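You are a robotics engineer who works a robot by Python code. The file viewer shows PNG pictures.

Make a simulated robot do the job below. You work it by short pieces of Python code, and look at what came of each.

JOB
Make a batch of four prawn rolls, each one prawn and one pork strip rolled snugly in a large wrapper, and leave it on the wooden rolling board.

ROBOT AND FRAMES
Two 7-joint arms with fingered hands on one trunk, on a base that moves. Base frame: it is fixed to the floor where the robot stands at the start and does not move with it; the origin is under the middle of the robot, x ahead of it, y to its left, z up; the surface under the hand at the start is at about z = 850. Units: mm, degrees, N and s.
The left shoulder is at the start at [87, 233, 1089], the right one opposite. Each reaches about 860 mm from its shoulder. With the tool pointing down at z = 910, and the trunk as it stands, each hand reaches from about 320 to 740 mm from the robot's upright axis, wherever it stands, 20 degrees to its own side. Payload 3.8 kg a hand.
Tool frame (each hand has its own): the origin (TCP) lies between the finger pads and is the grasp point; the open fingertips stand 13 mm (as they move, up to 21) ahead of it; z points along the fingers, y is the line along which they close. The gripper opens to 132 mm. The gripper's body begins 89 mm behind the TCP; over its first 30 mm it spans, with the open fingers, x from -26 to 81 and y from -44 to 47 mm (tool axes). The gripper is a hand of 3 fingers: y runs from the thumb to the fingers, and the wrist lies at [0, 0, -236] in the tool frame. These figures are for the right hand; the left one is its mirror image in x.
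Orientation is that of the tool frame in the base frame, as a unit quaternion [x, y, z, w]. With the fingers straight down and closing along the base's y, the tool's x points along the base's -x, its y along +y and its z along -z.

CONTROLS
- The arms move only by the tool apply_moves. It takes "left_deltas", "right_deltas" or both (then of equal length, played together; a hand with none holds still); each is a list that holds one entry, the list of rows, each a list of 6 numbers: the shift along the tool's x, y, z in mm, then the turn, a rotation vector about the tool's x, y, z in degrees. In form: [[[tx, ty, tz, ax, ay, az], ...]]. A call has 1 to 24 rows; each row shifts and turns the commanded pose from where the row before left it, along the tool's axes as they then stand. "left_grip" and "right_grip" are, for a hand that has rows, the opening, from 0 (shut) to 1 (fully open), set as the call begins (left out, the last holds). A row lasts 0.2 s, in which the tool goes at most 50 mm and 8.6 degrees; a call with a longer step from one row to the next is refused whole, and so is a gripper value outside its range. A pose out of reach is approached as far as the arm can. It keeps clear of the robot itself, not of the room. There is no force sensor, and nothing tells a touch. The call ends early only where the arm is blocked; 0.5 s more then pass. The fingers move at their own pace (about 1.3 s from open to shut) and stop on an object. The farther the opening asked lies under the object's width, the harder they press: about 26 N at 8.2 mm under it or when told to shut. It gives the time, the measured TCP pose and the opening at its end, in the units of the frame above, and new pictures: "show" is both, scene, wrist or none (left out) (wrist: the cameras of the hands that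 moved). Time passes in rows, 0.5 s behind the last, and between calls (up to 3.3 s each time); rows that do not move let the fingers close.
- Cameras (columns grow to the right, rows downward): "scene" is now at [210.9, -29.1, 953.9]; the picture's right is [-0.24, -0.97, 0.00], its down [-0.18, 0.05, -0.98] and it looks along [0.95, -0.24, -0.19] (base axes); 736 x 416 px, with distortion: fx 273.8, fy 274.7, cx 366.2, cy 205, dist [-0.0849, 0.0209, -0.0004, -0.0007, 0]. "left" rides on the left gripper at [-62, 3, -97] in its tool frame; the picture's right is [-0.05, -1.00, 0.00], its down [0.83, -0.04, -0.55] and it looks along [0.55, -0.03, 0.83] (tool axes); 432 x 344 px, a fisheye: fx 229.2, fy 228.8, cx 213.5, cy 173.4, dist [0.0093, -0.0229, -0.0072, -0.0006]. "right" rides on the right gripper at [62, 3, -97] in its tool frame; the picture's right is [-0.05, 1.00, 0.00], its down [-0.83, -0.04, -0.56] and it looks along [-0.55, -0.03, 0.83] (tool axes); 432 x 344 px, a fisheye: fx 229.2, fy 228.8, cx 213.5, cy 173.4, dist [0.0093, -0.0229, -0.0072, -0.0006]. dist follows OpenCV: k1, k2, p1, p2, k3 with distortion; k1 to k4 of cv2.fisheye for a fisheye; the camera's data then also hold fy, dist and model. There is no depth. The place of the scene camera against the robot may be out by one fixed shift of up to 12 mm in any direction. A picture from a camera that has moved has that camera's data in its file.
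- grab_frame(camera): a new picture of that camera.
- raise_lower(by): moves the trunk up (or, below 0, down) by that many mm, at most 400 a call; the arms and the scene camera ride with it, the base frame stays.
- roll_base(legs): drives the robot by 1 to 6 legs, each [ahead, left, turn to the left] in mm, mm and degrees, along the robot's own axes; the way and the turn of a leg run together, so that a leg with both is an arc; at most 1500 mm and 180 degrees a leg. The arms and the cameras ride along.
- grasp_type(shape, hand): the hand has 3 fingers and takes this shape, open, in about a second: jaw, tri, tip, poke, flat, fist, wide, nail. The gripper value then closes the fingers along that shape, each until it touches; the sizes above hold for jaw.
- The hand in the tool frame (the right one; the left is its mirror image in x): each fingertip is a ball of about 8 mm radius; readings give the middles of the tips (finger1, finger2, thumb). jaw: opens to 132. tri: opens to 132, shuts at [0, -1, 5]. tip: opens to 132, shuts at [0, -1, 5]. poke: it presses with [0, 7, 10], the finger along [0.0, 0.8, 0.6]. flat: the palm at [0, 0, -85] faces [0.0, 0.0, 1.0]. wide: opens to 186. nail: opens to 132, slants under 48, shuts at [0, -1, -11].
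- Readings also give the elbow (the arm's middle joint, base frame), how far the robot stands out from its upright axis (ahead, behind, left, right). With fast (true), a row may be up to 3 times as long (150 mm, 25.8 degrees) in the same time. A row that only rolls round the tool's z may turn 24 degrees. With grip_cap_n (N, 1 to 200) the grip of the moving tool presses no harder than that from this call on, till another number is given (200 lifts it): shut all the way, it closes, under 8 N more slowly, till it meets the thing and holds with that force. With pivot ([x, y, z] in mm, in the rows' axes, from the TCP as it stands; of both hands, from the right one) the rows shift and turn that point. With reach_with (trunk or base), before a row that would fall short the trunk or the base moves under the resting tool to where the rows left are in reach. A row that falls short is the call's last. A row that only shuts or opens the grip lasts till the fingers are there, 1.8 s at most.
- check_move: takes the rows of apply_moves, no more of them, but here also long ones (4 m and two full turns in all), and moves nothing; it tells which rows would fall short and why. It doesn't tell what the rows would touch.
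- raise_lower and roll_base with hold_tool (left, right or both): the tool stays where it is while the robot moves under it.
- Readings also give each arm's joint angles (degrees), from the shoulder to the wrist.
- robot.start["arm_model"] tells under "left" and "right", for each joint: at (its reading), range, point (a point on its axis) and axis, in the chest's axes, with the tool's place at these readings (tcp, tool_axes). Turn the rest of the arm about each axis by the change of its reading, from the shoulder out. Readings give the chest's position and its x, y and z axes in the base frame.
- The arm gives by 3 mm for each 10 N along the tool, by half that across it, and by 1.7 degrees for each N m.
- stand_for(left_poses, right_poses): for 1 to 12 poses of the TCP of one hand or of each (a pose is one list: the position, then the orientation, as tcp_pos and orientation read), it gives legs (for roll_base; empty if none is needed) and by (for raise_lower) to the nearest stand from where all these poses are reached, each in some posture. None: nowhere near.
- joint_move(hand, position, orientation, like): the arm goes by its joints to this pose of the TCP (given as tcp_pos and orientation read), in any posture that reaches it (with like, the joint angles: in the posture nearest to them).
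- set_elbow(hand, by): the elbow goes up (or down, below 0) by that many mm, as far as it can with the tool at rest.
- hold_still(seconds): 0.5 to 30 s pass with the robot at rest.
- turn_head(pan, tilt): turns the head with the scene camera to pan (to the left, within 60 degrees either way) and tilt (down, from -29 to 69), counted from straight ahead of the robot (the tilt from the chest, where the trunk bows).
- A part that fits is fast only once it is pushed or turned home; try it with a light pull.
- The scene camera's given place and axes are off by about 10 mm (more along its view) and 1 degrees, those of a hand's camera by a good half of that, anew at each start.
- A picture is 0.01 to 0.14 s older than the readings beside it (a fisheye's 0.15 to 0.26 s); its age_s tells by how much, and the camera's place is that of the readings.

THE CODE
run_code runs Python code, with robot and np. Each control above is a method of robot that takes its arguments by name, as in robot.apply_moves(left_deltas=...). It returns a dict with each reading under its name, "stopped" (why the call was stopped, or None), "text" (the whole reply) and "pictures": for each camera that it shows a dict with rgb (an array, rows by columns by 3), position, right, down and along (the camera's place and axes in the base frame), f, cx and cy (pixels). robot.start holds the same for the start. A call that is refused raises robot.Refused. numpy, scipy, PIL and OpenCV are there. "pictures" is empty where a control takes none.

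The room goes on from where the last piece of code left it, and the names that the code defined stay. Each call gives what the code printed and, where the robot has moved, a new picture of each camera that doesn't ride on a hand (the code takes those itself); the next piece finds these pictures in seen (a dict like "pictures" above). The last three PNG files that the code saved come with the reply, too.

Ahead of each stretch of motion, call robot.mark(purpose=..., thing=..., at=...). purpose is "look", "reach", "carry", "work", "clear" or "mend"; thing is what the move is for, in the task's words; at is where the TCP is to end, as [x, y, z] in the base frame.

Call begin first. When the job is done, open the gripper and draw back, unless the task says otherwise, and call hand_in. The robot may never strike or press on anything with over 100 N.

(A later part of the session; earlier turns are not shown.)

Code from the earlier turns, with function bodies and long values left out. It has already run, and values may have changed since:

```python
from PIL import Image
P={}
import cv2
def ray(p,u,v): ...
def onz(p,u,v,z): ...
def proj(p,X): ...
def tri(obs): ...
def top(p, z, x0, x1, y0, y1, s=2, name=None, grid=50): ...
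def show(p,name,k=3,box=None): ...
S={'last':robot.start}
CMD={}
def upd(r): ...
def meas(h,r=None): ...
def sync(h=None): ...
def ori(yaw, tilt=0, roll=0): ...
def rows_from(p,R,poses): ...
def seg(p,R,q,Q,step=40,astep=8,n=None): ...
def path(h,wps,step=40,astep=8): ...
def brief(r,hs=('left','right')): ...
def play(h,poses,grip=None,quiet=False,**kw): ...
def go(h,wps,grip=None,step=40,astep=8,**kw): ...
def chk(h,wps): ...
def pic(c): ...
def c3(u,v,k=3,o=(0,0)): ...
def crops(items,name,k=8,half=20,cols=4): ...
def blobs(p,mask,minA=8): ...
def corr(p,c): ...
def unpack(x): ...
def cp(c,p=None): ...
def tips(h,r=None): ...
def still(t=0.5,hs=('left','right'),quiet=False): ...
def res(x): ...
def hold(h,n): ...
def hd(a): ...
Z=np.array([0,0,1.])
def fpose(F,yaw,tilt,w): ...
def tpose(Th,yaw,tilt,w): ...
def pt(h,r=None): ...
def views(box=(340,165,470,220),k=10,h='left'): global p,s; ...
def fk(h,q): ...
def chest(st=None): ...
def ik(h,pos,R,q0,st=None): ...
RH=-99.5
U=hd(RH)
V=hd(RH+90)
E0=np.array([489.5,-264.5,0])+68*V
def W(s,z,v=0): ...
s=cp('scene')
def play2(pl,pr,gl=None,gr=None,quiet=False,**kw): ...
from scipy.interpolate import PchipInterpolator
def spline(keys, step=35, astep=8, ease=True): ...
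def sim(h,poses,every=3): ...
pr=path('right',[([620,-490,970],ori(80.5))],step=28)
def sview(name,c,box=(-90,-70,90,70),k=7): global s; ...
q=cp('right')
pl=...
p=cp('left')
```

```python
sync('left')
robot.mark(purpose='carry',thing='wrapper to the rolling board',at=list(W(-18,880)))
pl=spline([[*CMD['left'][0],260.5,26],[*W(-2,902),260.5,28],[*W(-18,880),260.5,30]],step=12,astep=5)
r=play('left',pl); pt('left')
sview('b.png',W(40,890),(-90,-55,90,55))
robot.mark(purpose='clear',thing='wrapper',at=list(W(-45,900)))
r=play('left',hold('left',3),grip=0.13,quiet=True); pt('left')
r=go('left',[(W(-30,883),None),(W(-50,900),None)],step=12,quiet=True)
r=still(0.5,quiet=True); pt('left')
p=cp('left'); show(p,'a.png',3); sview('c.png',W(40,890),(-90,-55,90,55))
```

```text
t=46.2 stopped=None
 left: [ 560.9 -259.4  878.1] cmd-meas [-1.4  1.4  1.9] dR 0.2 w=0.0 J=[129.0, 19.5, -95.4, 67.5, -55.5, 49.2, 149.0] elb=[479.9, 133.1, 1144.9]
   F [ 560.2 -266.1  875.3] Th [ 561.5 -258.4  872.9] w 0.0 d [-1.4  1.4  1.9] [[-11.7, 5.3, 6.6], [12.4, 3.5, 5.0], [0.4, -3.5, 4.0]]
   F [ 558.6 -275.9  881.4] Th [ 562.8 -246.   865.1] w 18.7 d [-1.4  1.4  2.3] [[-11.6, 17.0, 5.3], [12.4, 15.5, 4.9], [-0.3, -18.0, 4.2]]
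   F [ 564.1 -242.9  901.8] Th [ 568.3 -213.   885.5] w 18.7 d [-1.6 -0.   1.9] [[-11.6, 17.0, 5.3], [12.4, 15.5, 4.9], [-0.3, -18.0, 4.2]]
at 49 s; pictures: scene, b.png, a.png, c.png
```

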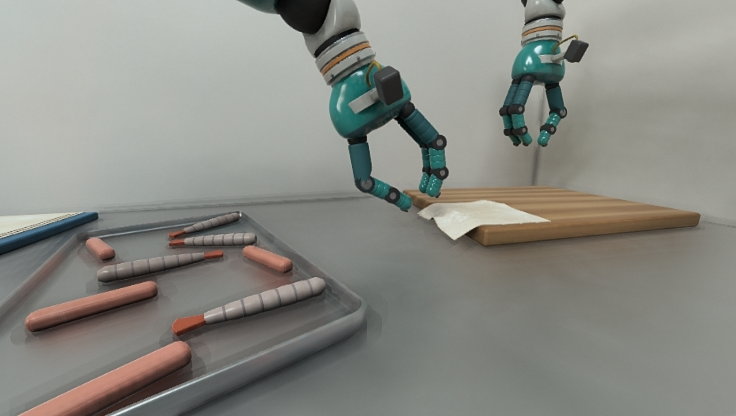

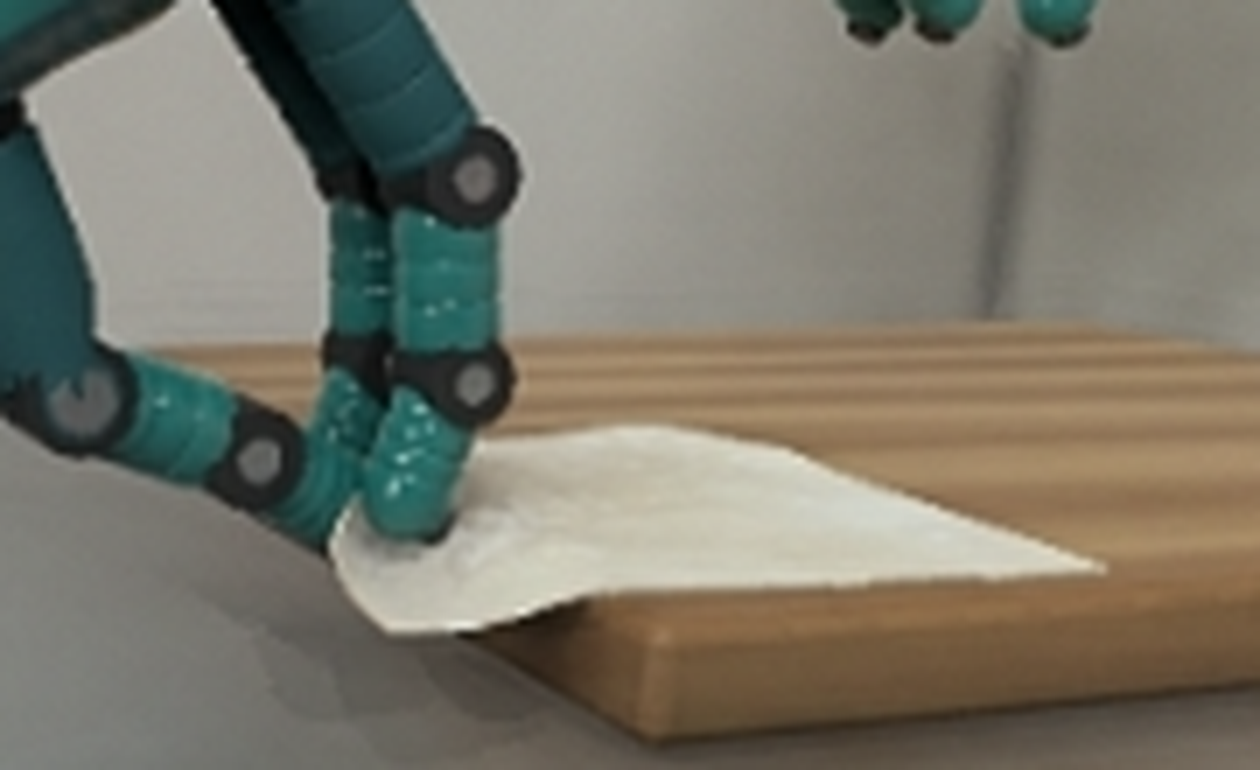

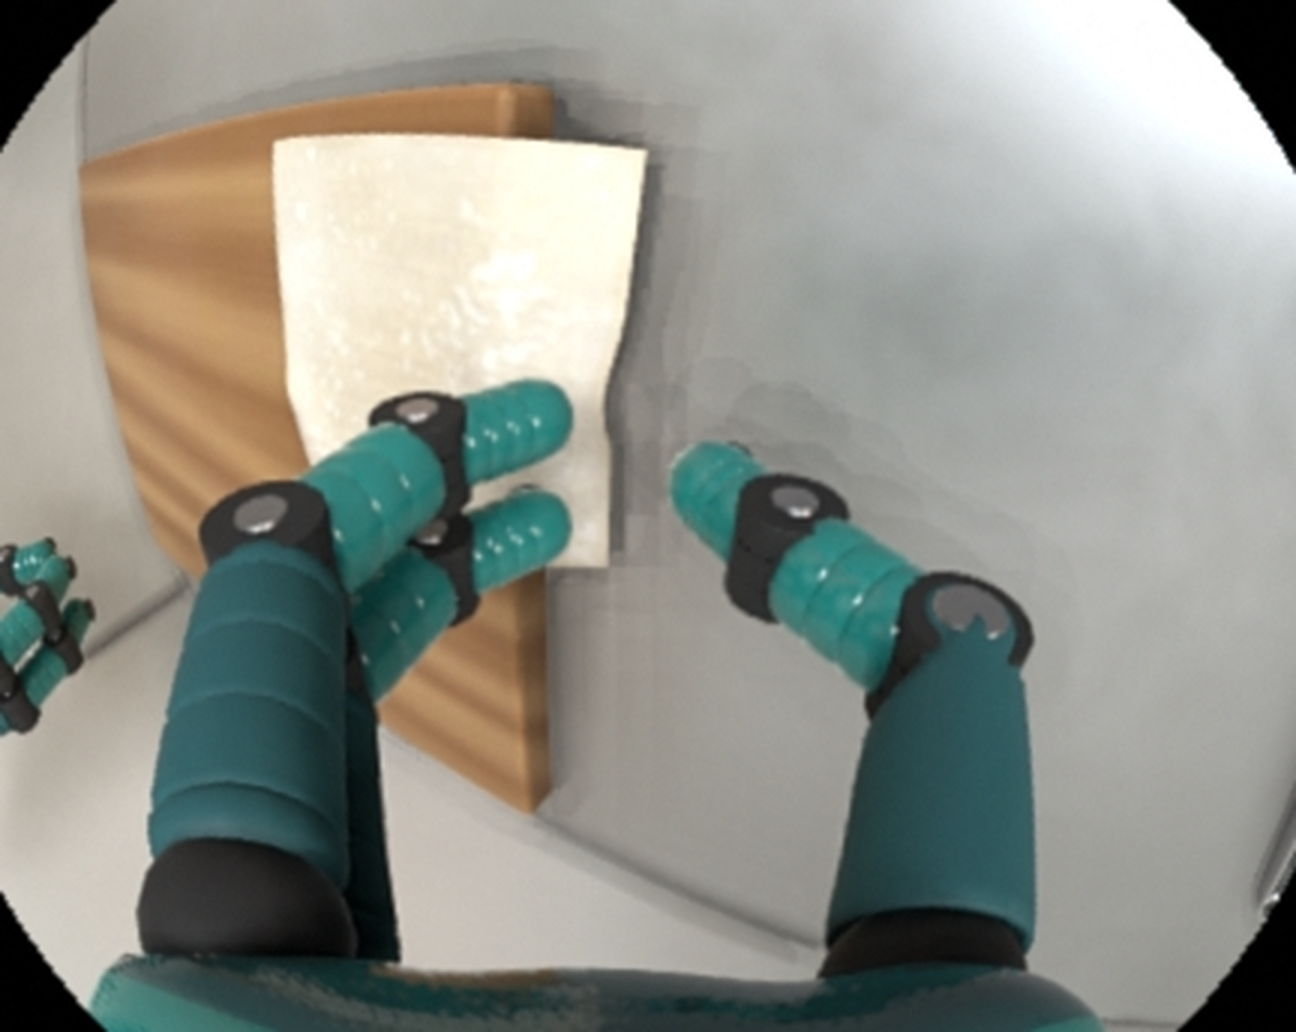

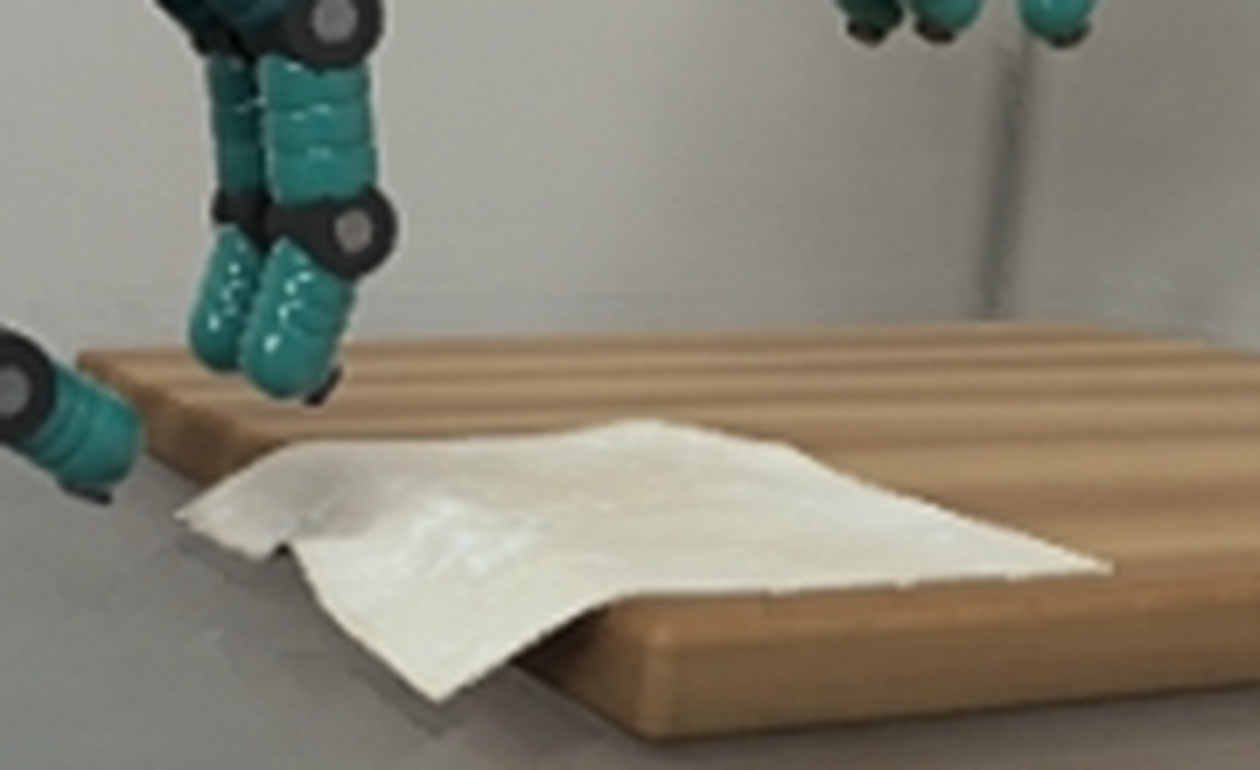

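```python
def suv(X): X=np.array(X)-E0; return np.array([X@U,X@V,X[2]])
uv=proj(s,W(40,890))[0].astype(int); o=(uv[0]-90,uv[1]-55)
for nm,a,b in [('near start corner',(648,150),(438,702)),('far start corner',(608,567),(176,517)),('ridge',(605,400),(287,541)),('near end corner',(274,141),(1112,568)),('board corner',(508,84),(650,632))]:
    X_,e=tri([(p,*c3(*a)),(s,*c3(*b,7,o))]); print(nm,suv(X_),np.round(e,1))
top(cp('right',P['r1']) if False else P['r1'],859,360,720,-120,170,3.5,'a.png',grid=20)
show(s,'b.png',3.5,(0,190,380,416))
```

```text
near start corner [-26.1 -54.1 855.4] [0.8 0.8]
far start corner [-24.   56.5 857.1] [1.3 1.3]
ridge [-25.3   2.4 865.8] [0.8 0.8]
near end corner [ 92.3 -58.7 871. ] [1.5 1.5]
board corner [  0.3 -67.9 869.4] [1.8 1.8]
at 49 s; pictures: a.png, b.png
```

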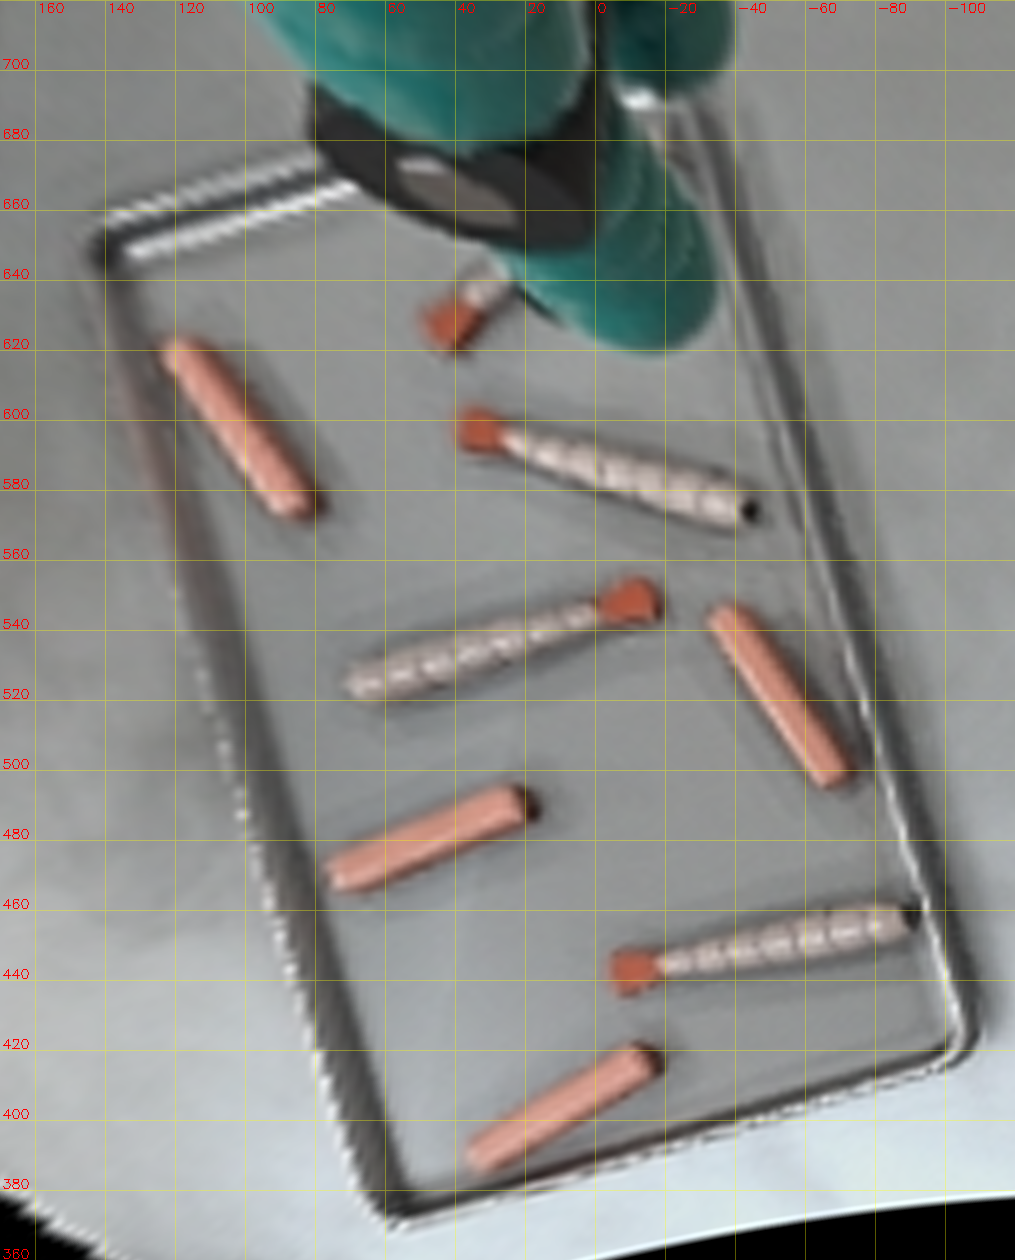

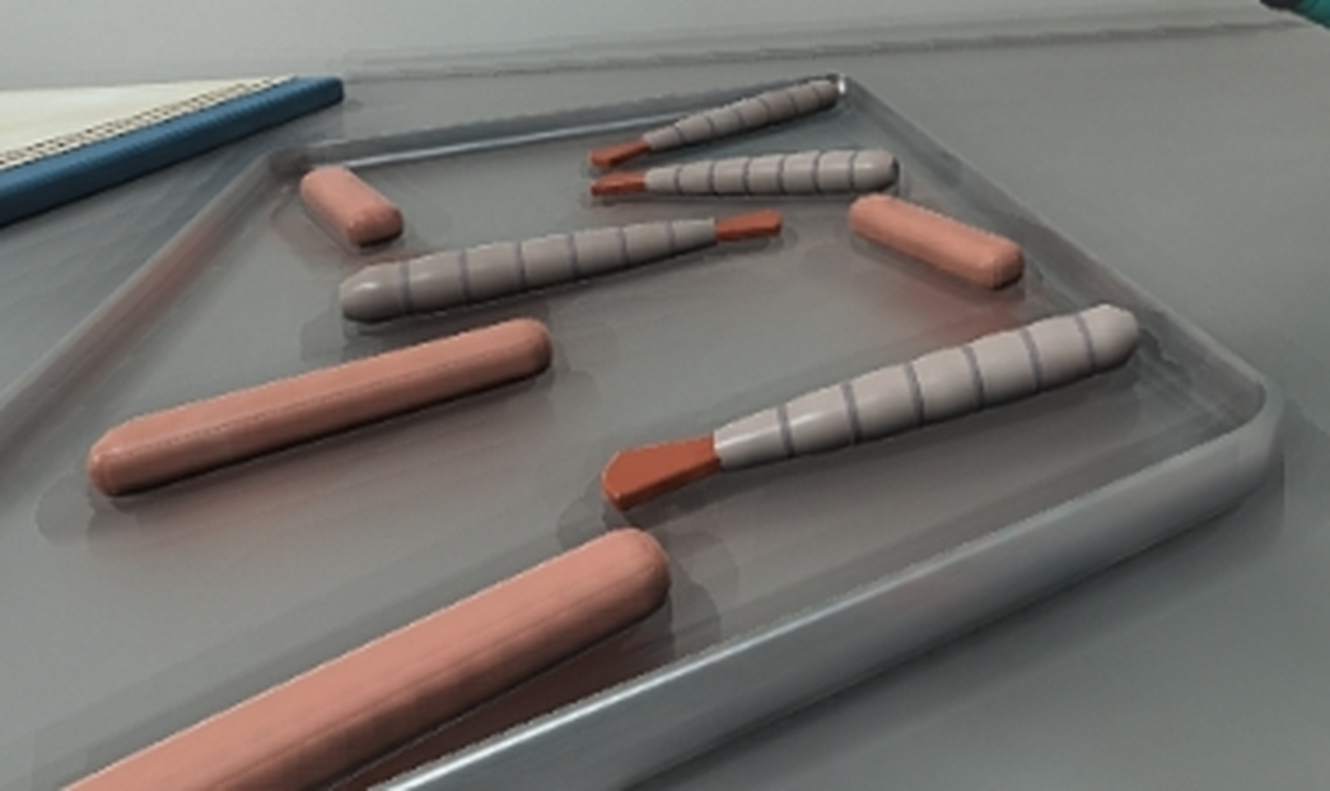

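```python
sync()
q0=np.array(S['last']['left_joint angles'],float)
c,A=chest()
for a,b in [((W(-130,985),ori(RH,45)),([520,300,980],ori(-4.5,30))),((np.array([500,-60,1000]),ori(RH+25,50)),([540,300,980],ori(-4.5,25)))]:
    qa,e,el=ik('left',*a,q0); qb,e2,el2=ik('left',*b,np.array([100,85,-68,110,80,-65,50.]))
    print(qa,e,el,qb,e2,el2)
    for t in np.linspace(0,1,9):
        p_,R_,pts=fk('left',qa+(qb-qa)*t); print(round(t,2),(A@p_+c).round(0),(A@R_)[:,2].round(2))
for nm,pos,R in [('stack',[650,275,872],ori(-4.5,5)),('stack2',[625,280,872],ori(-4.5,24)),('lay',W(65,1005),ori(RH,38)),('lay',W(-18,880),ori(RH,30)),('push',W(0,880),ori(RH+90,0,-45)),('push',W(90,890),ori(RH+90,0,-60))]:
    print(nm,ik('left',pos,R,np.array([115,40,-75,80,100,-65,20.])))
```

```text
[125.4  47.9 -84.9  89.3 -48.9  47.6 140.7] 0.009608517355731542 [ 484.1  290.3 1166.2] [106.2 118.2 -63.5 141.7  90.6 -68.8  55. ] 0.013801895893500464 [ 206.6  535.5 1186.1]
0.0 [ 578. -148.  985.] [-0.1 -0.7 -0.7]
0.12 [ 585. -143. 1060.] [-0.1 -0.9 -0.4]
0.25 [ 615. -110. 1129.] [ 0.1 -1.  -0.2]
0.38 [ 656.  -52. 1171.] [ 0.4 -0.9 -0. ]
0.5 [ 690.   23. 1177.] [ 0.6 -0.8  0. ]
0.62 [ 701.  104. 1149.] [ 0.8 -0.6 -0.1]
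0.75 [ 679.  182. 1096.] [ 0.8 -0.4 -0.4]
0.88 [ 617.  248. 1034.] [ 0.7 -0.2 -0.6]
1.0 [520. 300. 980.] [ 0.5 -0.  -0.9]
[ 169.    60.2 -136.5  131.3  -37.4   -0.2  160. ] 1.2098992837562144 [ 367.   338.3 1330.8] [105.9 111.7 -62.6 134.   93.9 -74.5  51.9] 0.009857143775159925 [ 242.7  531.8 1180. ]
0.0 [ 500.  -60. 1000.] [ 0.2 -0.7 -0.6]
0.12 [ 523.  -80. 1048.] [ 0.3 -0.9 -0.4]
0.25 [ 566.  -64. 1088.] [ 0.5 -0.8 -0.3]
0.38 [ 615.  -17. 1105.] [ 0.6 -0.7 -0.2]
0.5 [ 652.   52. 1097.] [ 0.8 -0.6 -0.3]
0.62 [ 664.  128. 1070.] [ 0.8 -0.4 -0.4]
0.75 [ 648.  199. 1034.] [ 0.8 -0.2 -0.6]
0.88 [ 604.  258. 1001.] [ 0.6 -0.1 -0.8]
1.0 [540. 300. 980.] [ 0.4 -0.  -0.9]
stack (array([110.8,  80.9, -83.4,  96.8,  96.8, -78.8,  39.9]), np.float64(0.016286960974142672), array([ 396.1,  460.8, 1140.6]))
stack2 (array([103.9,  94.5, -79.9, 120.9,  76.9, -63.6,  56.1]), np.float64(0.03613190049365027), array([ 333.5,  506.4, 1144.8]))
lay (array([127.4,   7.8, -63.9,  49.2, 106.4, -67.4, -28.1]), np.float64(0.05739725557617913), array([ 457.2,   74.5, 1132.5]))
lay (array([115.8,  18.4, -72.5,  67.9,  99.7, -63.6, -24.1]), np.float64(0.028026761391134983), array([ 488.3,  143.5, 1078.5]))
push (array([110.8,  22.6, -73.7,  73.3, 105.5, -47.8,  60.5]), np.float64(0.01942425194564248), array([ 493.9,  174.1, 1055.5]))
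push (array([105.9,  10.2, -67.8,  60.6, 109.9, -38.3,  48.4]), np.float64(0.012517396160110347), array([ 471.8,  117.9, 1013.5]))
at 49 s; pictures: none, as the robot has not moved
```

```python
robot.mark(purpose='clear',thing='wrapper',at=[570,293,960])
r=play('left',spline([[*CMD['left'][0],260.5,30],[*W(-120,965),260.5,36]],step=30))
tgt=(np.array([570,293,960.]),ori(-4.5,18))
qb,e,el=ik('left',*tgt,np.array([105,105,-65,125,90,-70,50.])); print(qb,e,el)
try:
    r=upd(robot.joint_move(hand='left',position=tgt[0].tolist(),orientation=tgt[1].as_quat().tolist(),like=qb.tolist())); sync('left'); brief(r); print(r['text'][-300:])
except robot.Refused as ex: print('refused',ex)
robot.mark(purpose='reach',thing='pork strip',at=[519,-52,880])
r=upd(robot.grasp_type(shape='nail',hand='right')); print(r['right_fingertips'],r['right_grip_width'])
```

```text
t=50.9 stopped=None
 left: [ 576.2 -159.8  963.8] cmd-meas [0.2 2.4 1.2] dR 0.2 w=18.7 J=[130.6, 42.0, -90.3, 85.4, -51.6, 51.3, 145.3] elb=[484.7, 249.9, 1184.7]
[106.3 101.9 -65.5 124.   94.8 -79.7  49.5] 0.0045365620676817596 [ 295.6  518.9 1167.2]
t=55.8 stopped=None
 left: [570.2 293.8 960. ] cmd-meas [0. 0. 0.] dR 0.0 w=18.8 J=[106.4, 102.1, -64.9, 124.0, 95.1, -79.9, 49.4] elb=[293.4, 520.1, 1163.4]
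 right: [ 619.6 -489.6  970.1] cmd-meas [ 0.1  0.1 -0.1] dR 0.0 w=26.4 J=[117.5, 82.2, -81.0, 65.4, 101.8, -97.7, -74.3] elb=[325.7, -495.0, 1160.3]
 -495.0, 1160.3]
trunk travel left (down, up): [-376.0, 105.0]
robot x, y, heading: [70.4, 2.6, -3.7]
stands out: [623.0, 280.0, 605.0, 547.0]
chest position: [114.8, 0.4, 1074.5]
chest axes: [[0.8911, -0.0611, -0.4497], [0.0684, 0.9977, 0.0], [0.4487, -0.0308, 0.8932]]
head pan, tilt: [-17.9, 12.0]
[[12.0, 71.9, 5.6], [-11.9, 72.0, 6.0], [-0.2, -74.3, 5.4]] 131.5
at 57 s; pictures: scene
```

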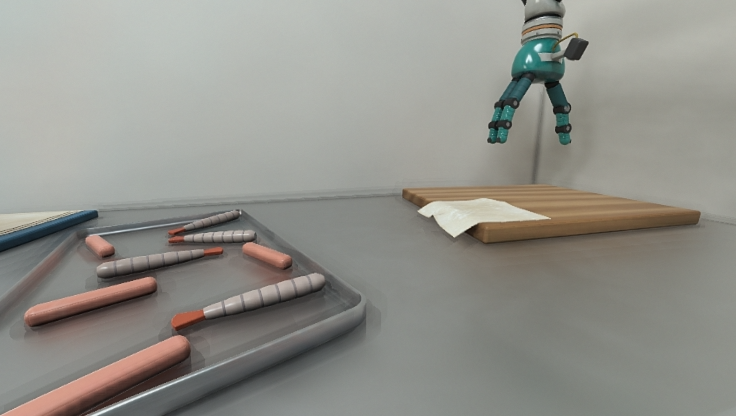

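```python
sync('right')
def yt(R):
    y=R.apply([0,1,0]); return np.degrees(np.arctan2(y[1],y[0]))
robot.mark(purpose='reach',thing='pork strip',at=[480,47,860])
pr=spline([[*CMD['right'][0],80.5,0],[530,-150,945,45,0],[485,25,910,24,0],[480,47,888,23.3,0]],step=45)
r=play('right',pr,grip=22/132); r=still(0.5,quiet=True); pt('right')
q=cp('right'); show(q,'a.png',3); sview('b.png',[480,47,890],(-130,-90,130,80),5)
top(q,859,420,560,-30,120,6,'c.png',grid=20)
```

```text
t=60.0 stopped=None
 right: [482.9  47.1 887.6] cmd-meas [-2.9 -0.1  0.4] dR 0.6 w=21.7 J=[130.0, 31.5, -86.6, 100.1, 103.9, -79.1, 67.5] elb=[456.3, -246.4, 1175.0]
   F [500.6  54.2 898.8] Th [464.5  39.2 899.2] w 21.6 d [-3.   0.2  0.3] [[11.9, 18.9, -10.7], [-12.1, 19.2, -11.6], [0.2, -20.0, -11.5]]
at 60 s; pictures: scene, a.png, b.png, c.png
```

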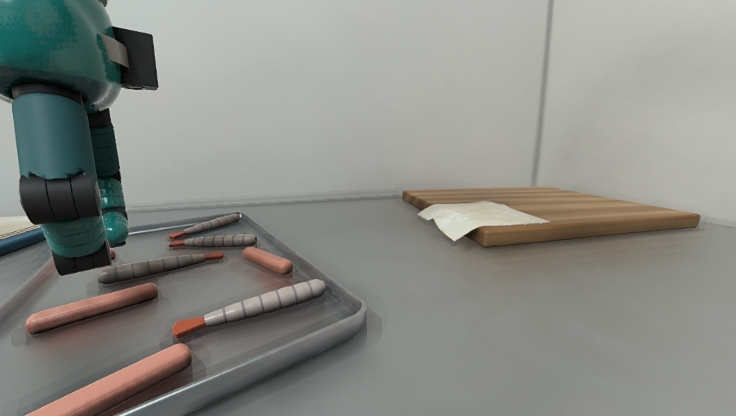

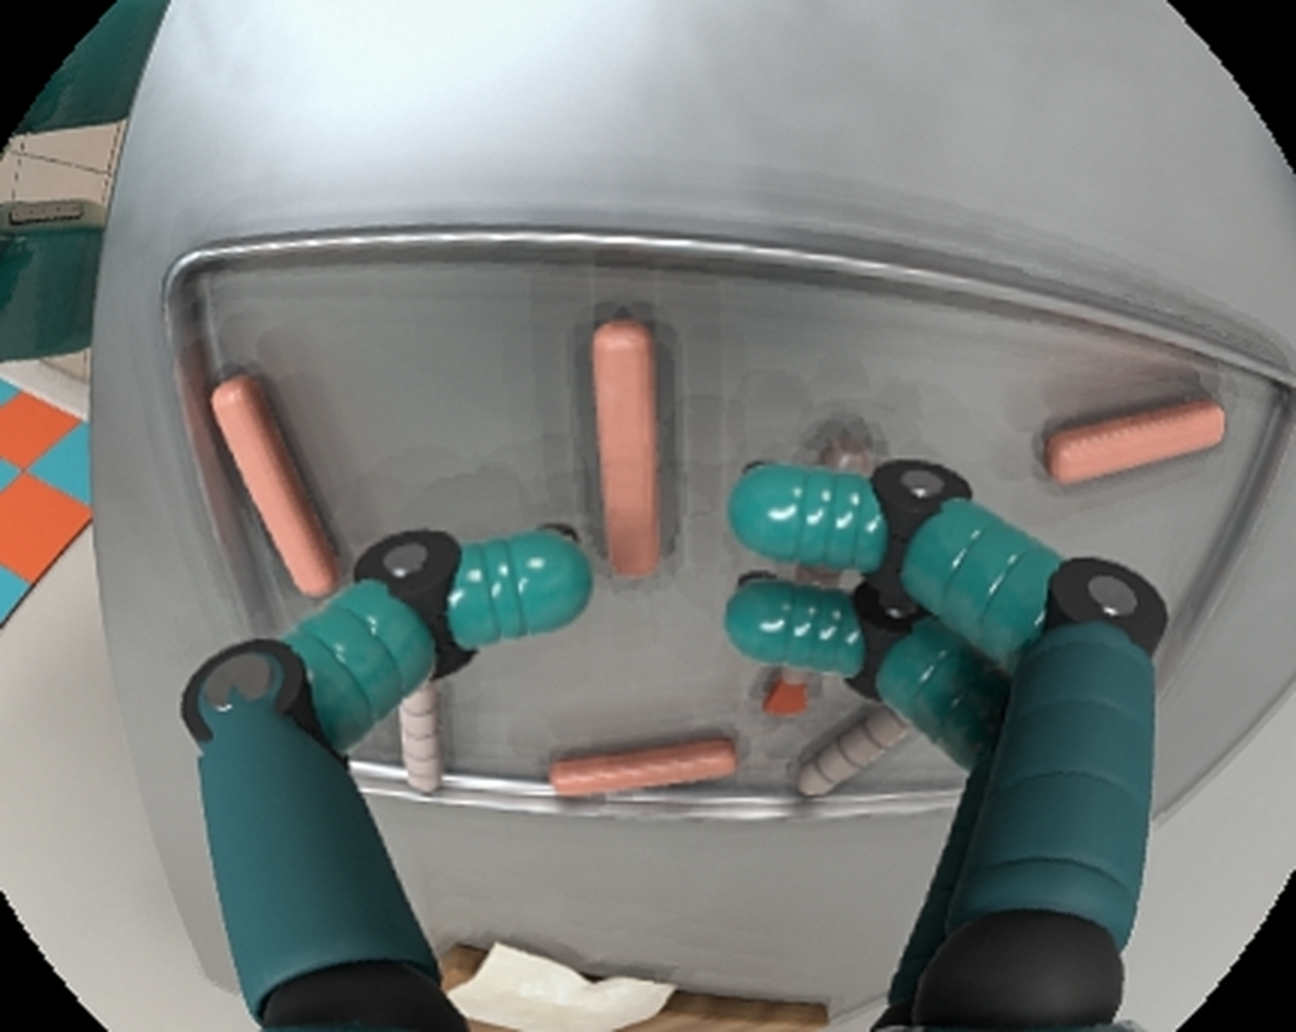

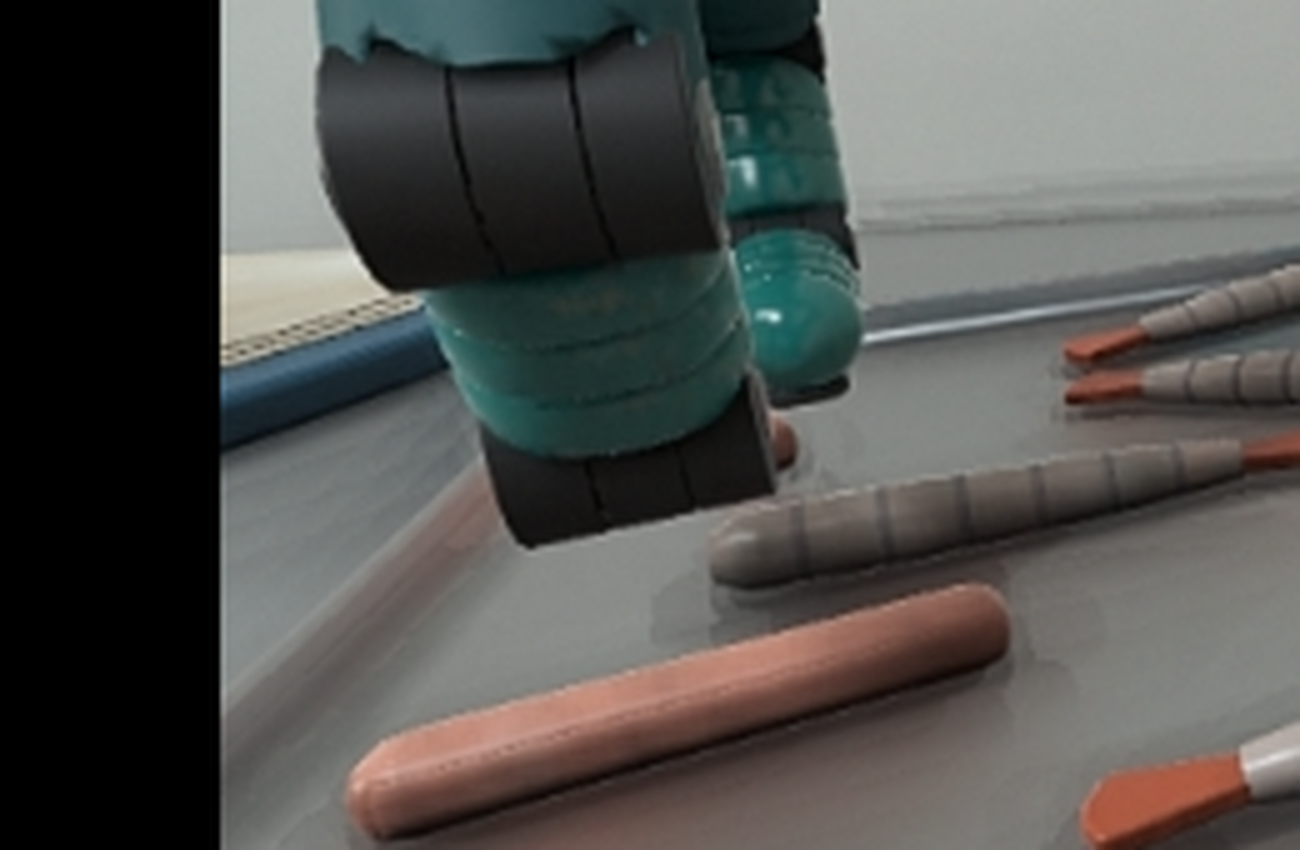

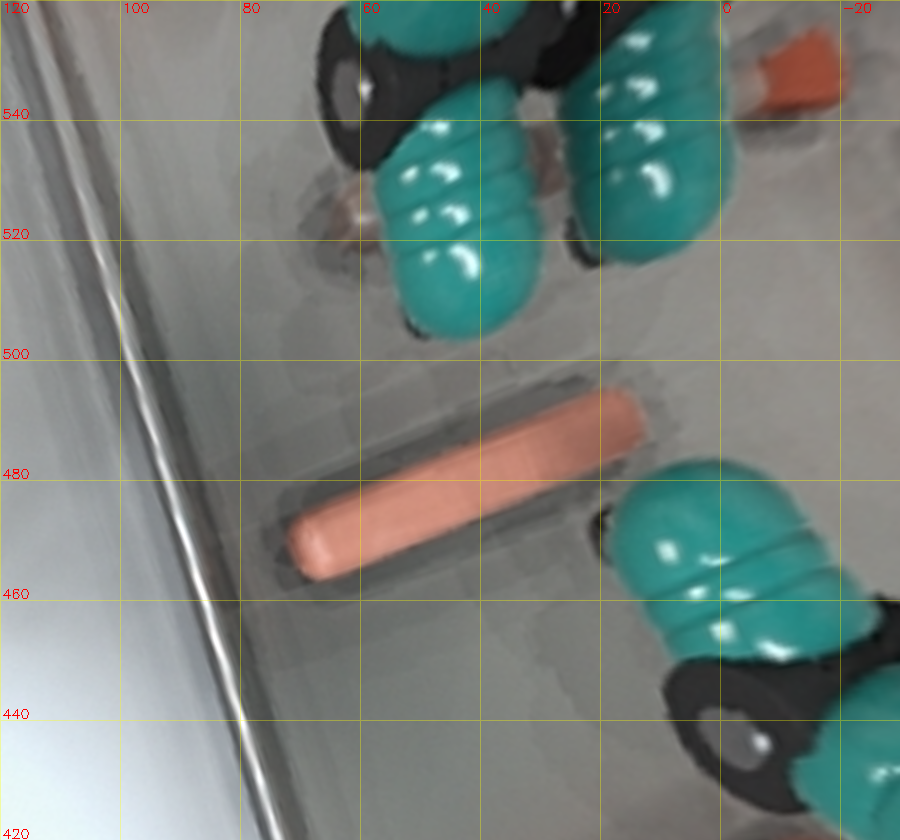

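```python
t=tips('right'); print(proj(q,t)*3+1.5,'obs f1 (775,510) f2 (765,620) th (546,580)')
uv=proj(s,[480,47,890])[0].astype(int); o=(uv[0]-130,uv[1]-90)
print(tri([(q,*c3(624,345)),(s,*c3(375,790,5,o))]),tri([(q,*c3(635,560)),(s,*c3(985,622,5,o))]))
sync('right')
Rk=ori(22.7)
r=go('right',[([479.5,44.5,859],Rk)],step=12,quiet=True); pt('right')
for z in [856,854,852.5]:
    r=go('right',[([479.5,44.5,z],Rk)],quiet=True); pt('right')
    if (CMD['right'][0]-meas('right')[0])[2]<-0.9: break
q=cp('right'); show(q,'a.png',3); sview('b.png',[480,47,890],(-90,-60,130,90),5)
```

```text
[[772.2 494.7]
 [765.7 615. ]
 [532.4 566.2]] obs f1 (775,510) f2 (765,620) th (546,580)
(array([468. ,  68.9, 860.2]), [2.2078310558086307, 2.2078310558086467]) (array([489.2,  19.2, 859.4]), [0.834518820334828, 0.834518820334842])
   F [497.9  51.3 867.9] Th [461.8  36.3 867.9] w 21.6 d [-0.9  0.5  2.4] [[11.9, 18.9, -10.7], [-12.1, 19.2, -11.6], [0.2, -20.0, -11.5]]
   F [497.6  52.7 867.9] Th [461.5  37.7 867.9] w 21.6 d [-0.6 -0.9 -0.6] [[11.9, 18.9, -10.7], [-12.1, 19.2, -11.6], [0.2, -20.0, -11.5]]
   F [497.1  52.4 867.6] Th [461.1  37.4 867.4] w 21.7 d [-0.2 -0.6 -2.2] [[11.9, 18.9, -10.7], [-12.1, 19.2, -11.6], [0.2, -20.0, -11.5]]
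at 62 s; pictures: scene, a.png, b.png
```

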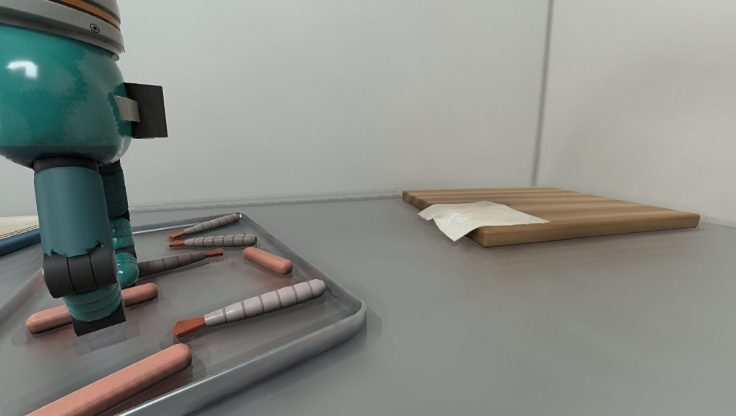

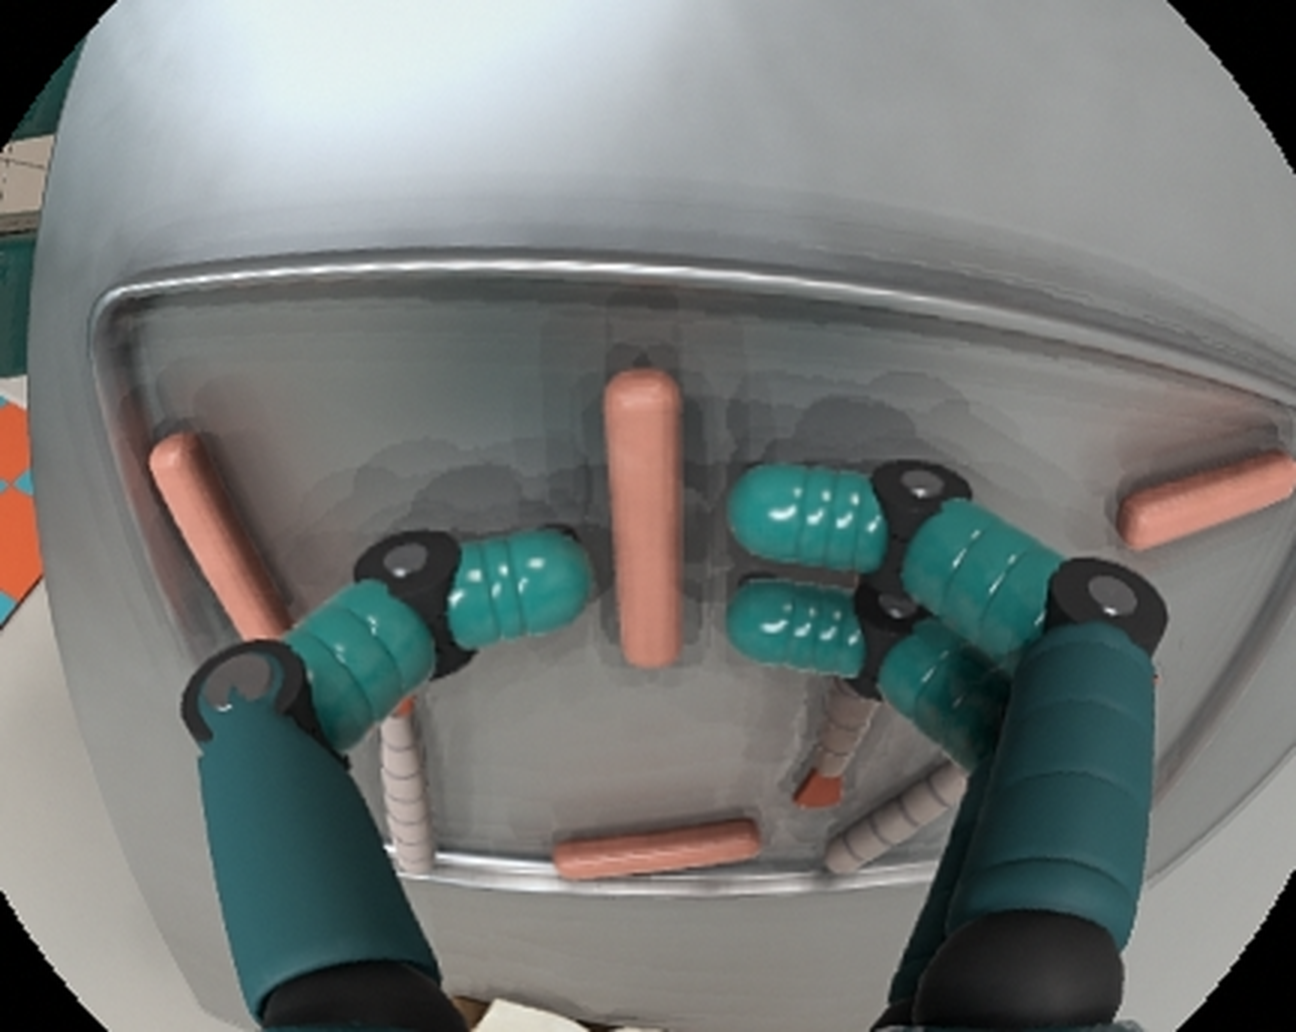

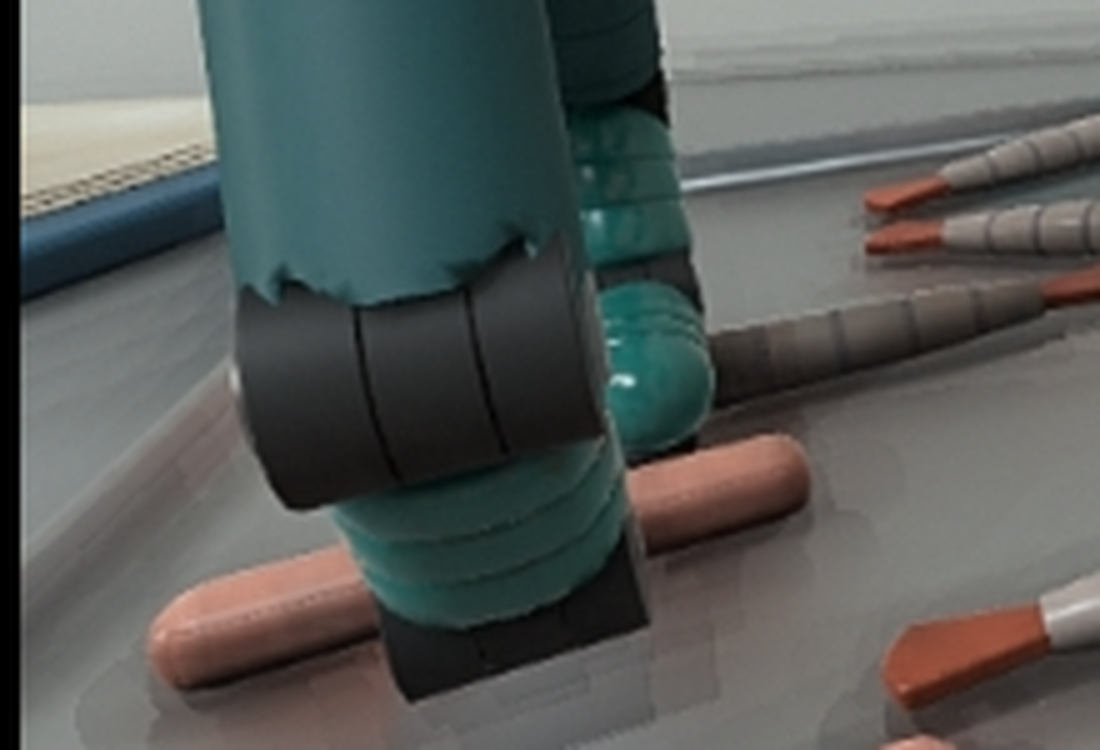

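```python
r=go('right',[([479.5,44.5,856.5],Rk)],quiet=True); pt('right')
r=play('right',hold('right',1),grip=0,grip_cap_n=5,quiet=True); pt('right')
robot.mark(purpose='carry',thing='pork strip',at=list(W(30,872)))
r=go('right',[([479.5,44.5,888],Rk)],step=8,quiet=True); pt('right')
q=cp('right'); show(q,'a.png',3); sview('b.png',[480,47,890],(-90,-60,130,90),5)
```

```text
F [496.5  52.9 867.9] Th [460.5  37.9 867.8] w 21.8 d [ 0.4 -1.1  0. ] [[11.9, 18.9, -10.7], [-12.1, 19.2, -11.6], [0.2, -20.0, -11.5]]
   F [488.9  50.6 867.7] Th [465.9  40.1 868. ] w 7.2 d [ 0.7 -1.1 -0.1] [[12.1, 10.9, -11.7], [-10.8, 11.8, -10.3], [0.0, -13.9, -11.5]]
   F [490.4  49.3 899.3] Th [468.2  39.  900.5] w 6.7 d [-0.8  0.2 -0.2] [[12.1, 10.9, -11.7], [-10.8, 11.8, -10.3], [-0.1, -13.1, -12.4]]
at 65 s; pictures: scene, a.png, b.png
```

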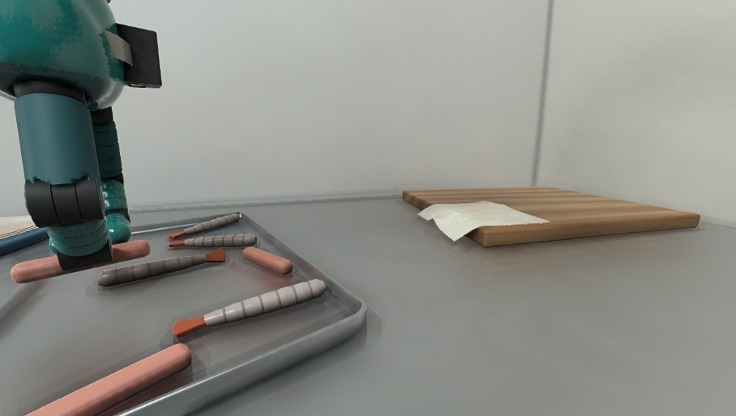

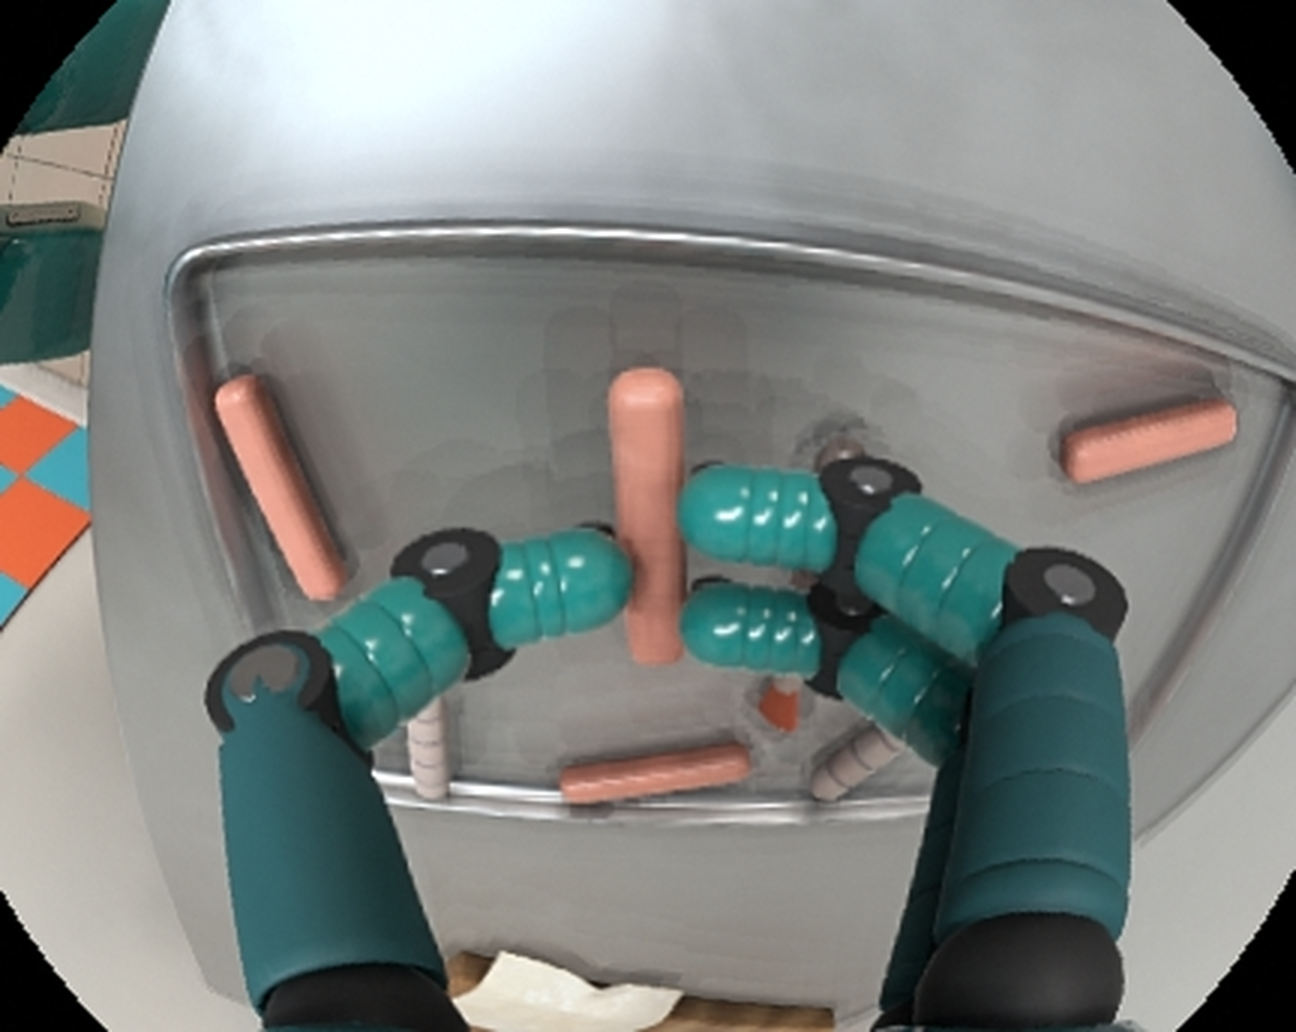

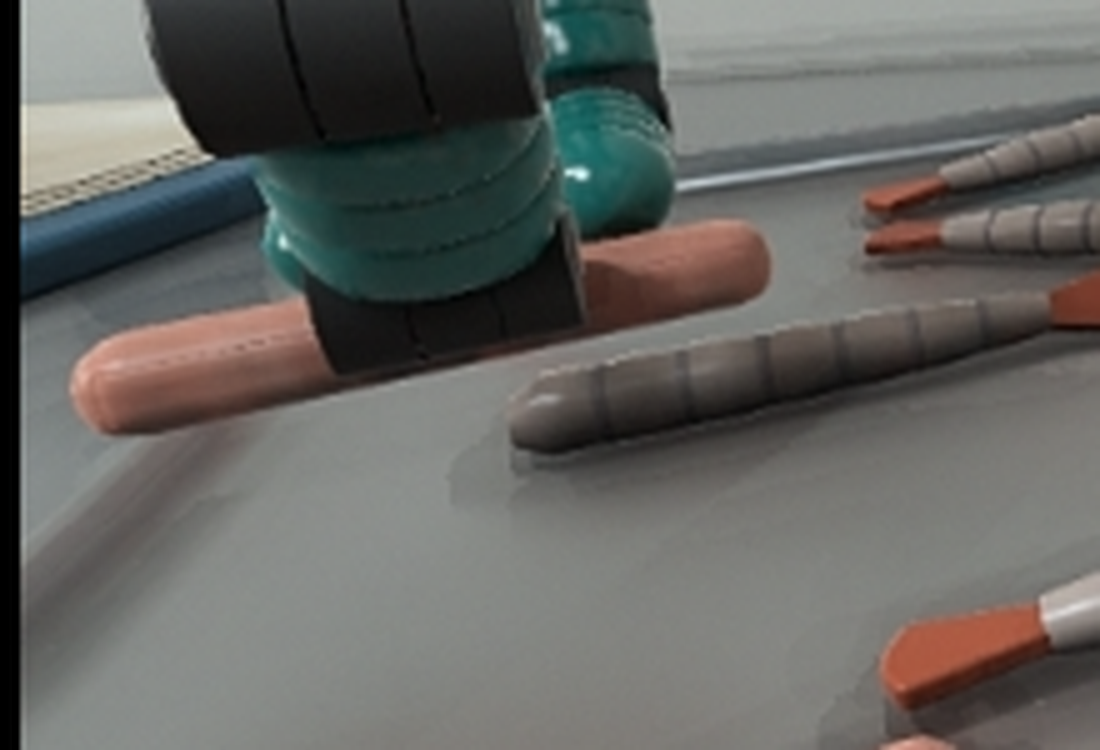

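```python
sync('right')
pr=spline([[*CMD['right'][0],22.7,0],[495,-20,915,35,0],[535,-220,915,70,0],[*W(23,886),80.5,0]],step=40)
r=play('right',pr); r=still(0.5,quiet=True); pt('right')
def topw(p,z,name,s0=-60,s1=140,v0=-80,v1=80,k=6,grid=20):
    # picture: right = +s (rolling direction), up = +v (away from the robot)
    ss=np.arange(s0,s1,1/k); vs=np.arange(v1,v0,-1/k); Sg,Vg=np.meshgrid(ss,vs)
    uv=proj(p,E0+Sg.reshape(-1,1)*U+Vg.reshape(-1,1)*V+z*Z).astype(np.float32)
    im=np.ascontiguousarray(cv2.remap(p['rgb'],uv[:,0].reshape(Sg.shape),uv[:,1].reshape(Sg.shape),cv2.INTER_CUBIC)); ov=im.copy()
    for a in range(int(np.ceil(s0/grid))*grid,s1,grid): cv2.line(ov,(int((a-s0)*k),0),(int((a-s0)*k),im.shape[0]),(0,0,255),1)
    for a in range(int(np.ceil(v0/grid))*grid,v1,grid): cv2.line(ov,(0,int((v1-a)*k)),(im.shape[1],int((v1-a)*k)),(0,0,255),1)
    im=cv2.addWeighted(im,0.75,ov,0.25,0)
    for a in range(int(np.ceil(s0/grid))*grid,s1,grid): cv2.putText(im,str(a),(int((a-s0)*k)+2,12),0,0.45,(255,0,0),1)
    for a in range(int(np.ceil(v0/grid))*grid,v1,grid): cv2.putText(im,str(a),(2,int((v1-a)*k)-2),0,0.45,(255,0,0),1)
    Image.fromarray(im).save(name)
q=cp('right'); topw(q,869.5,'a.png'); sview('b.png',W(40,890),(-90,-55,90,55))
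```

```text
t=67.9 stopped=None
 right: [ 548.7 -299.   886.7] cmd-meas [ 4.1  0.6 -0.7] dR 0.6 w=6.7 J=[113.7, 82.1, -82.3, 108.5, 101.1, -83.9, -32.8] elb=[328.0, -499.5, 1148.8]
   F [ 550.4 -287.9  897.6] Th [ 546.9 -312.1  899. ] w 6.7 d [ 3.8  0.8 -0.6] [[12.1, 10.9, -11.7], [-10.8, 11.8, -10.3], [-0.1, -13.1, -12.4]]
at 68 s; pictures: scene, a.png, b.png
```

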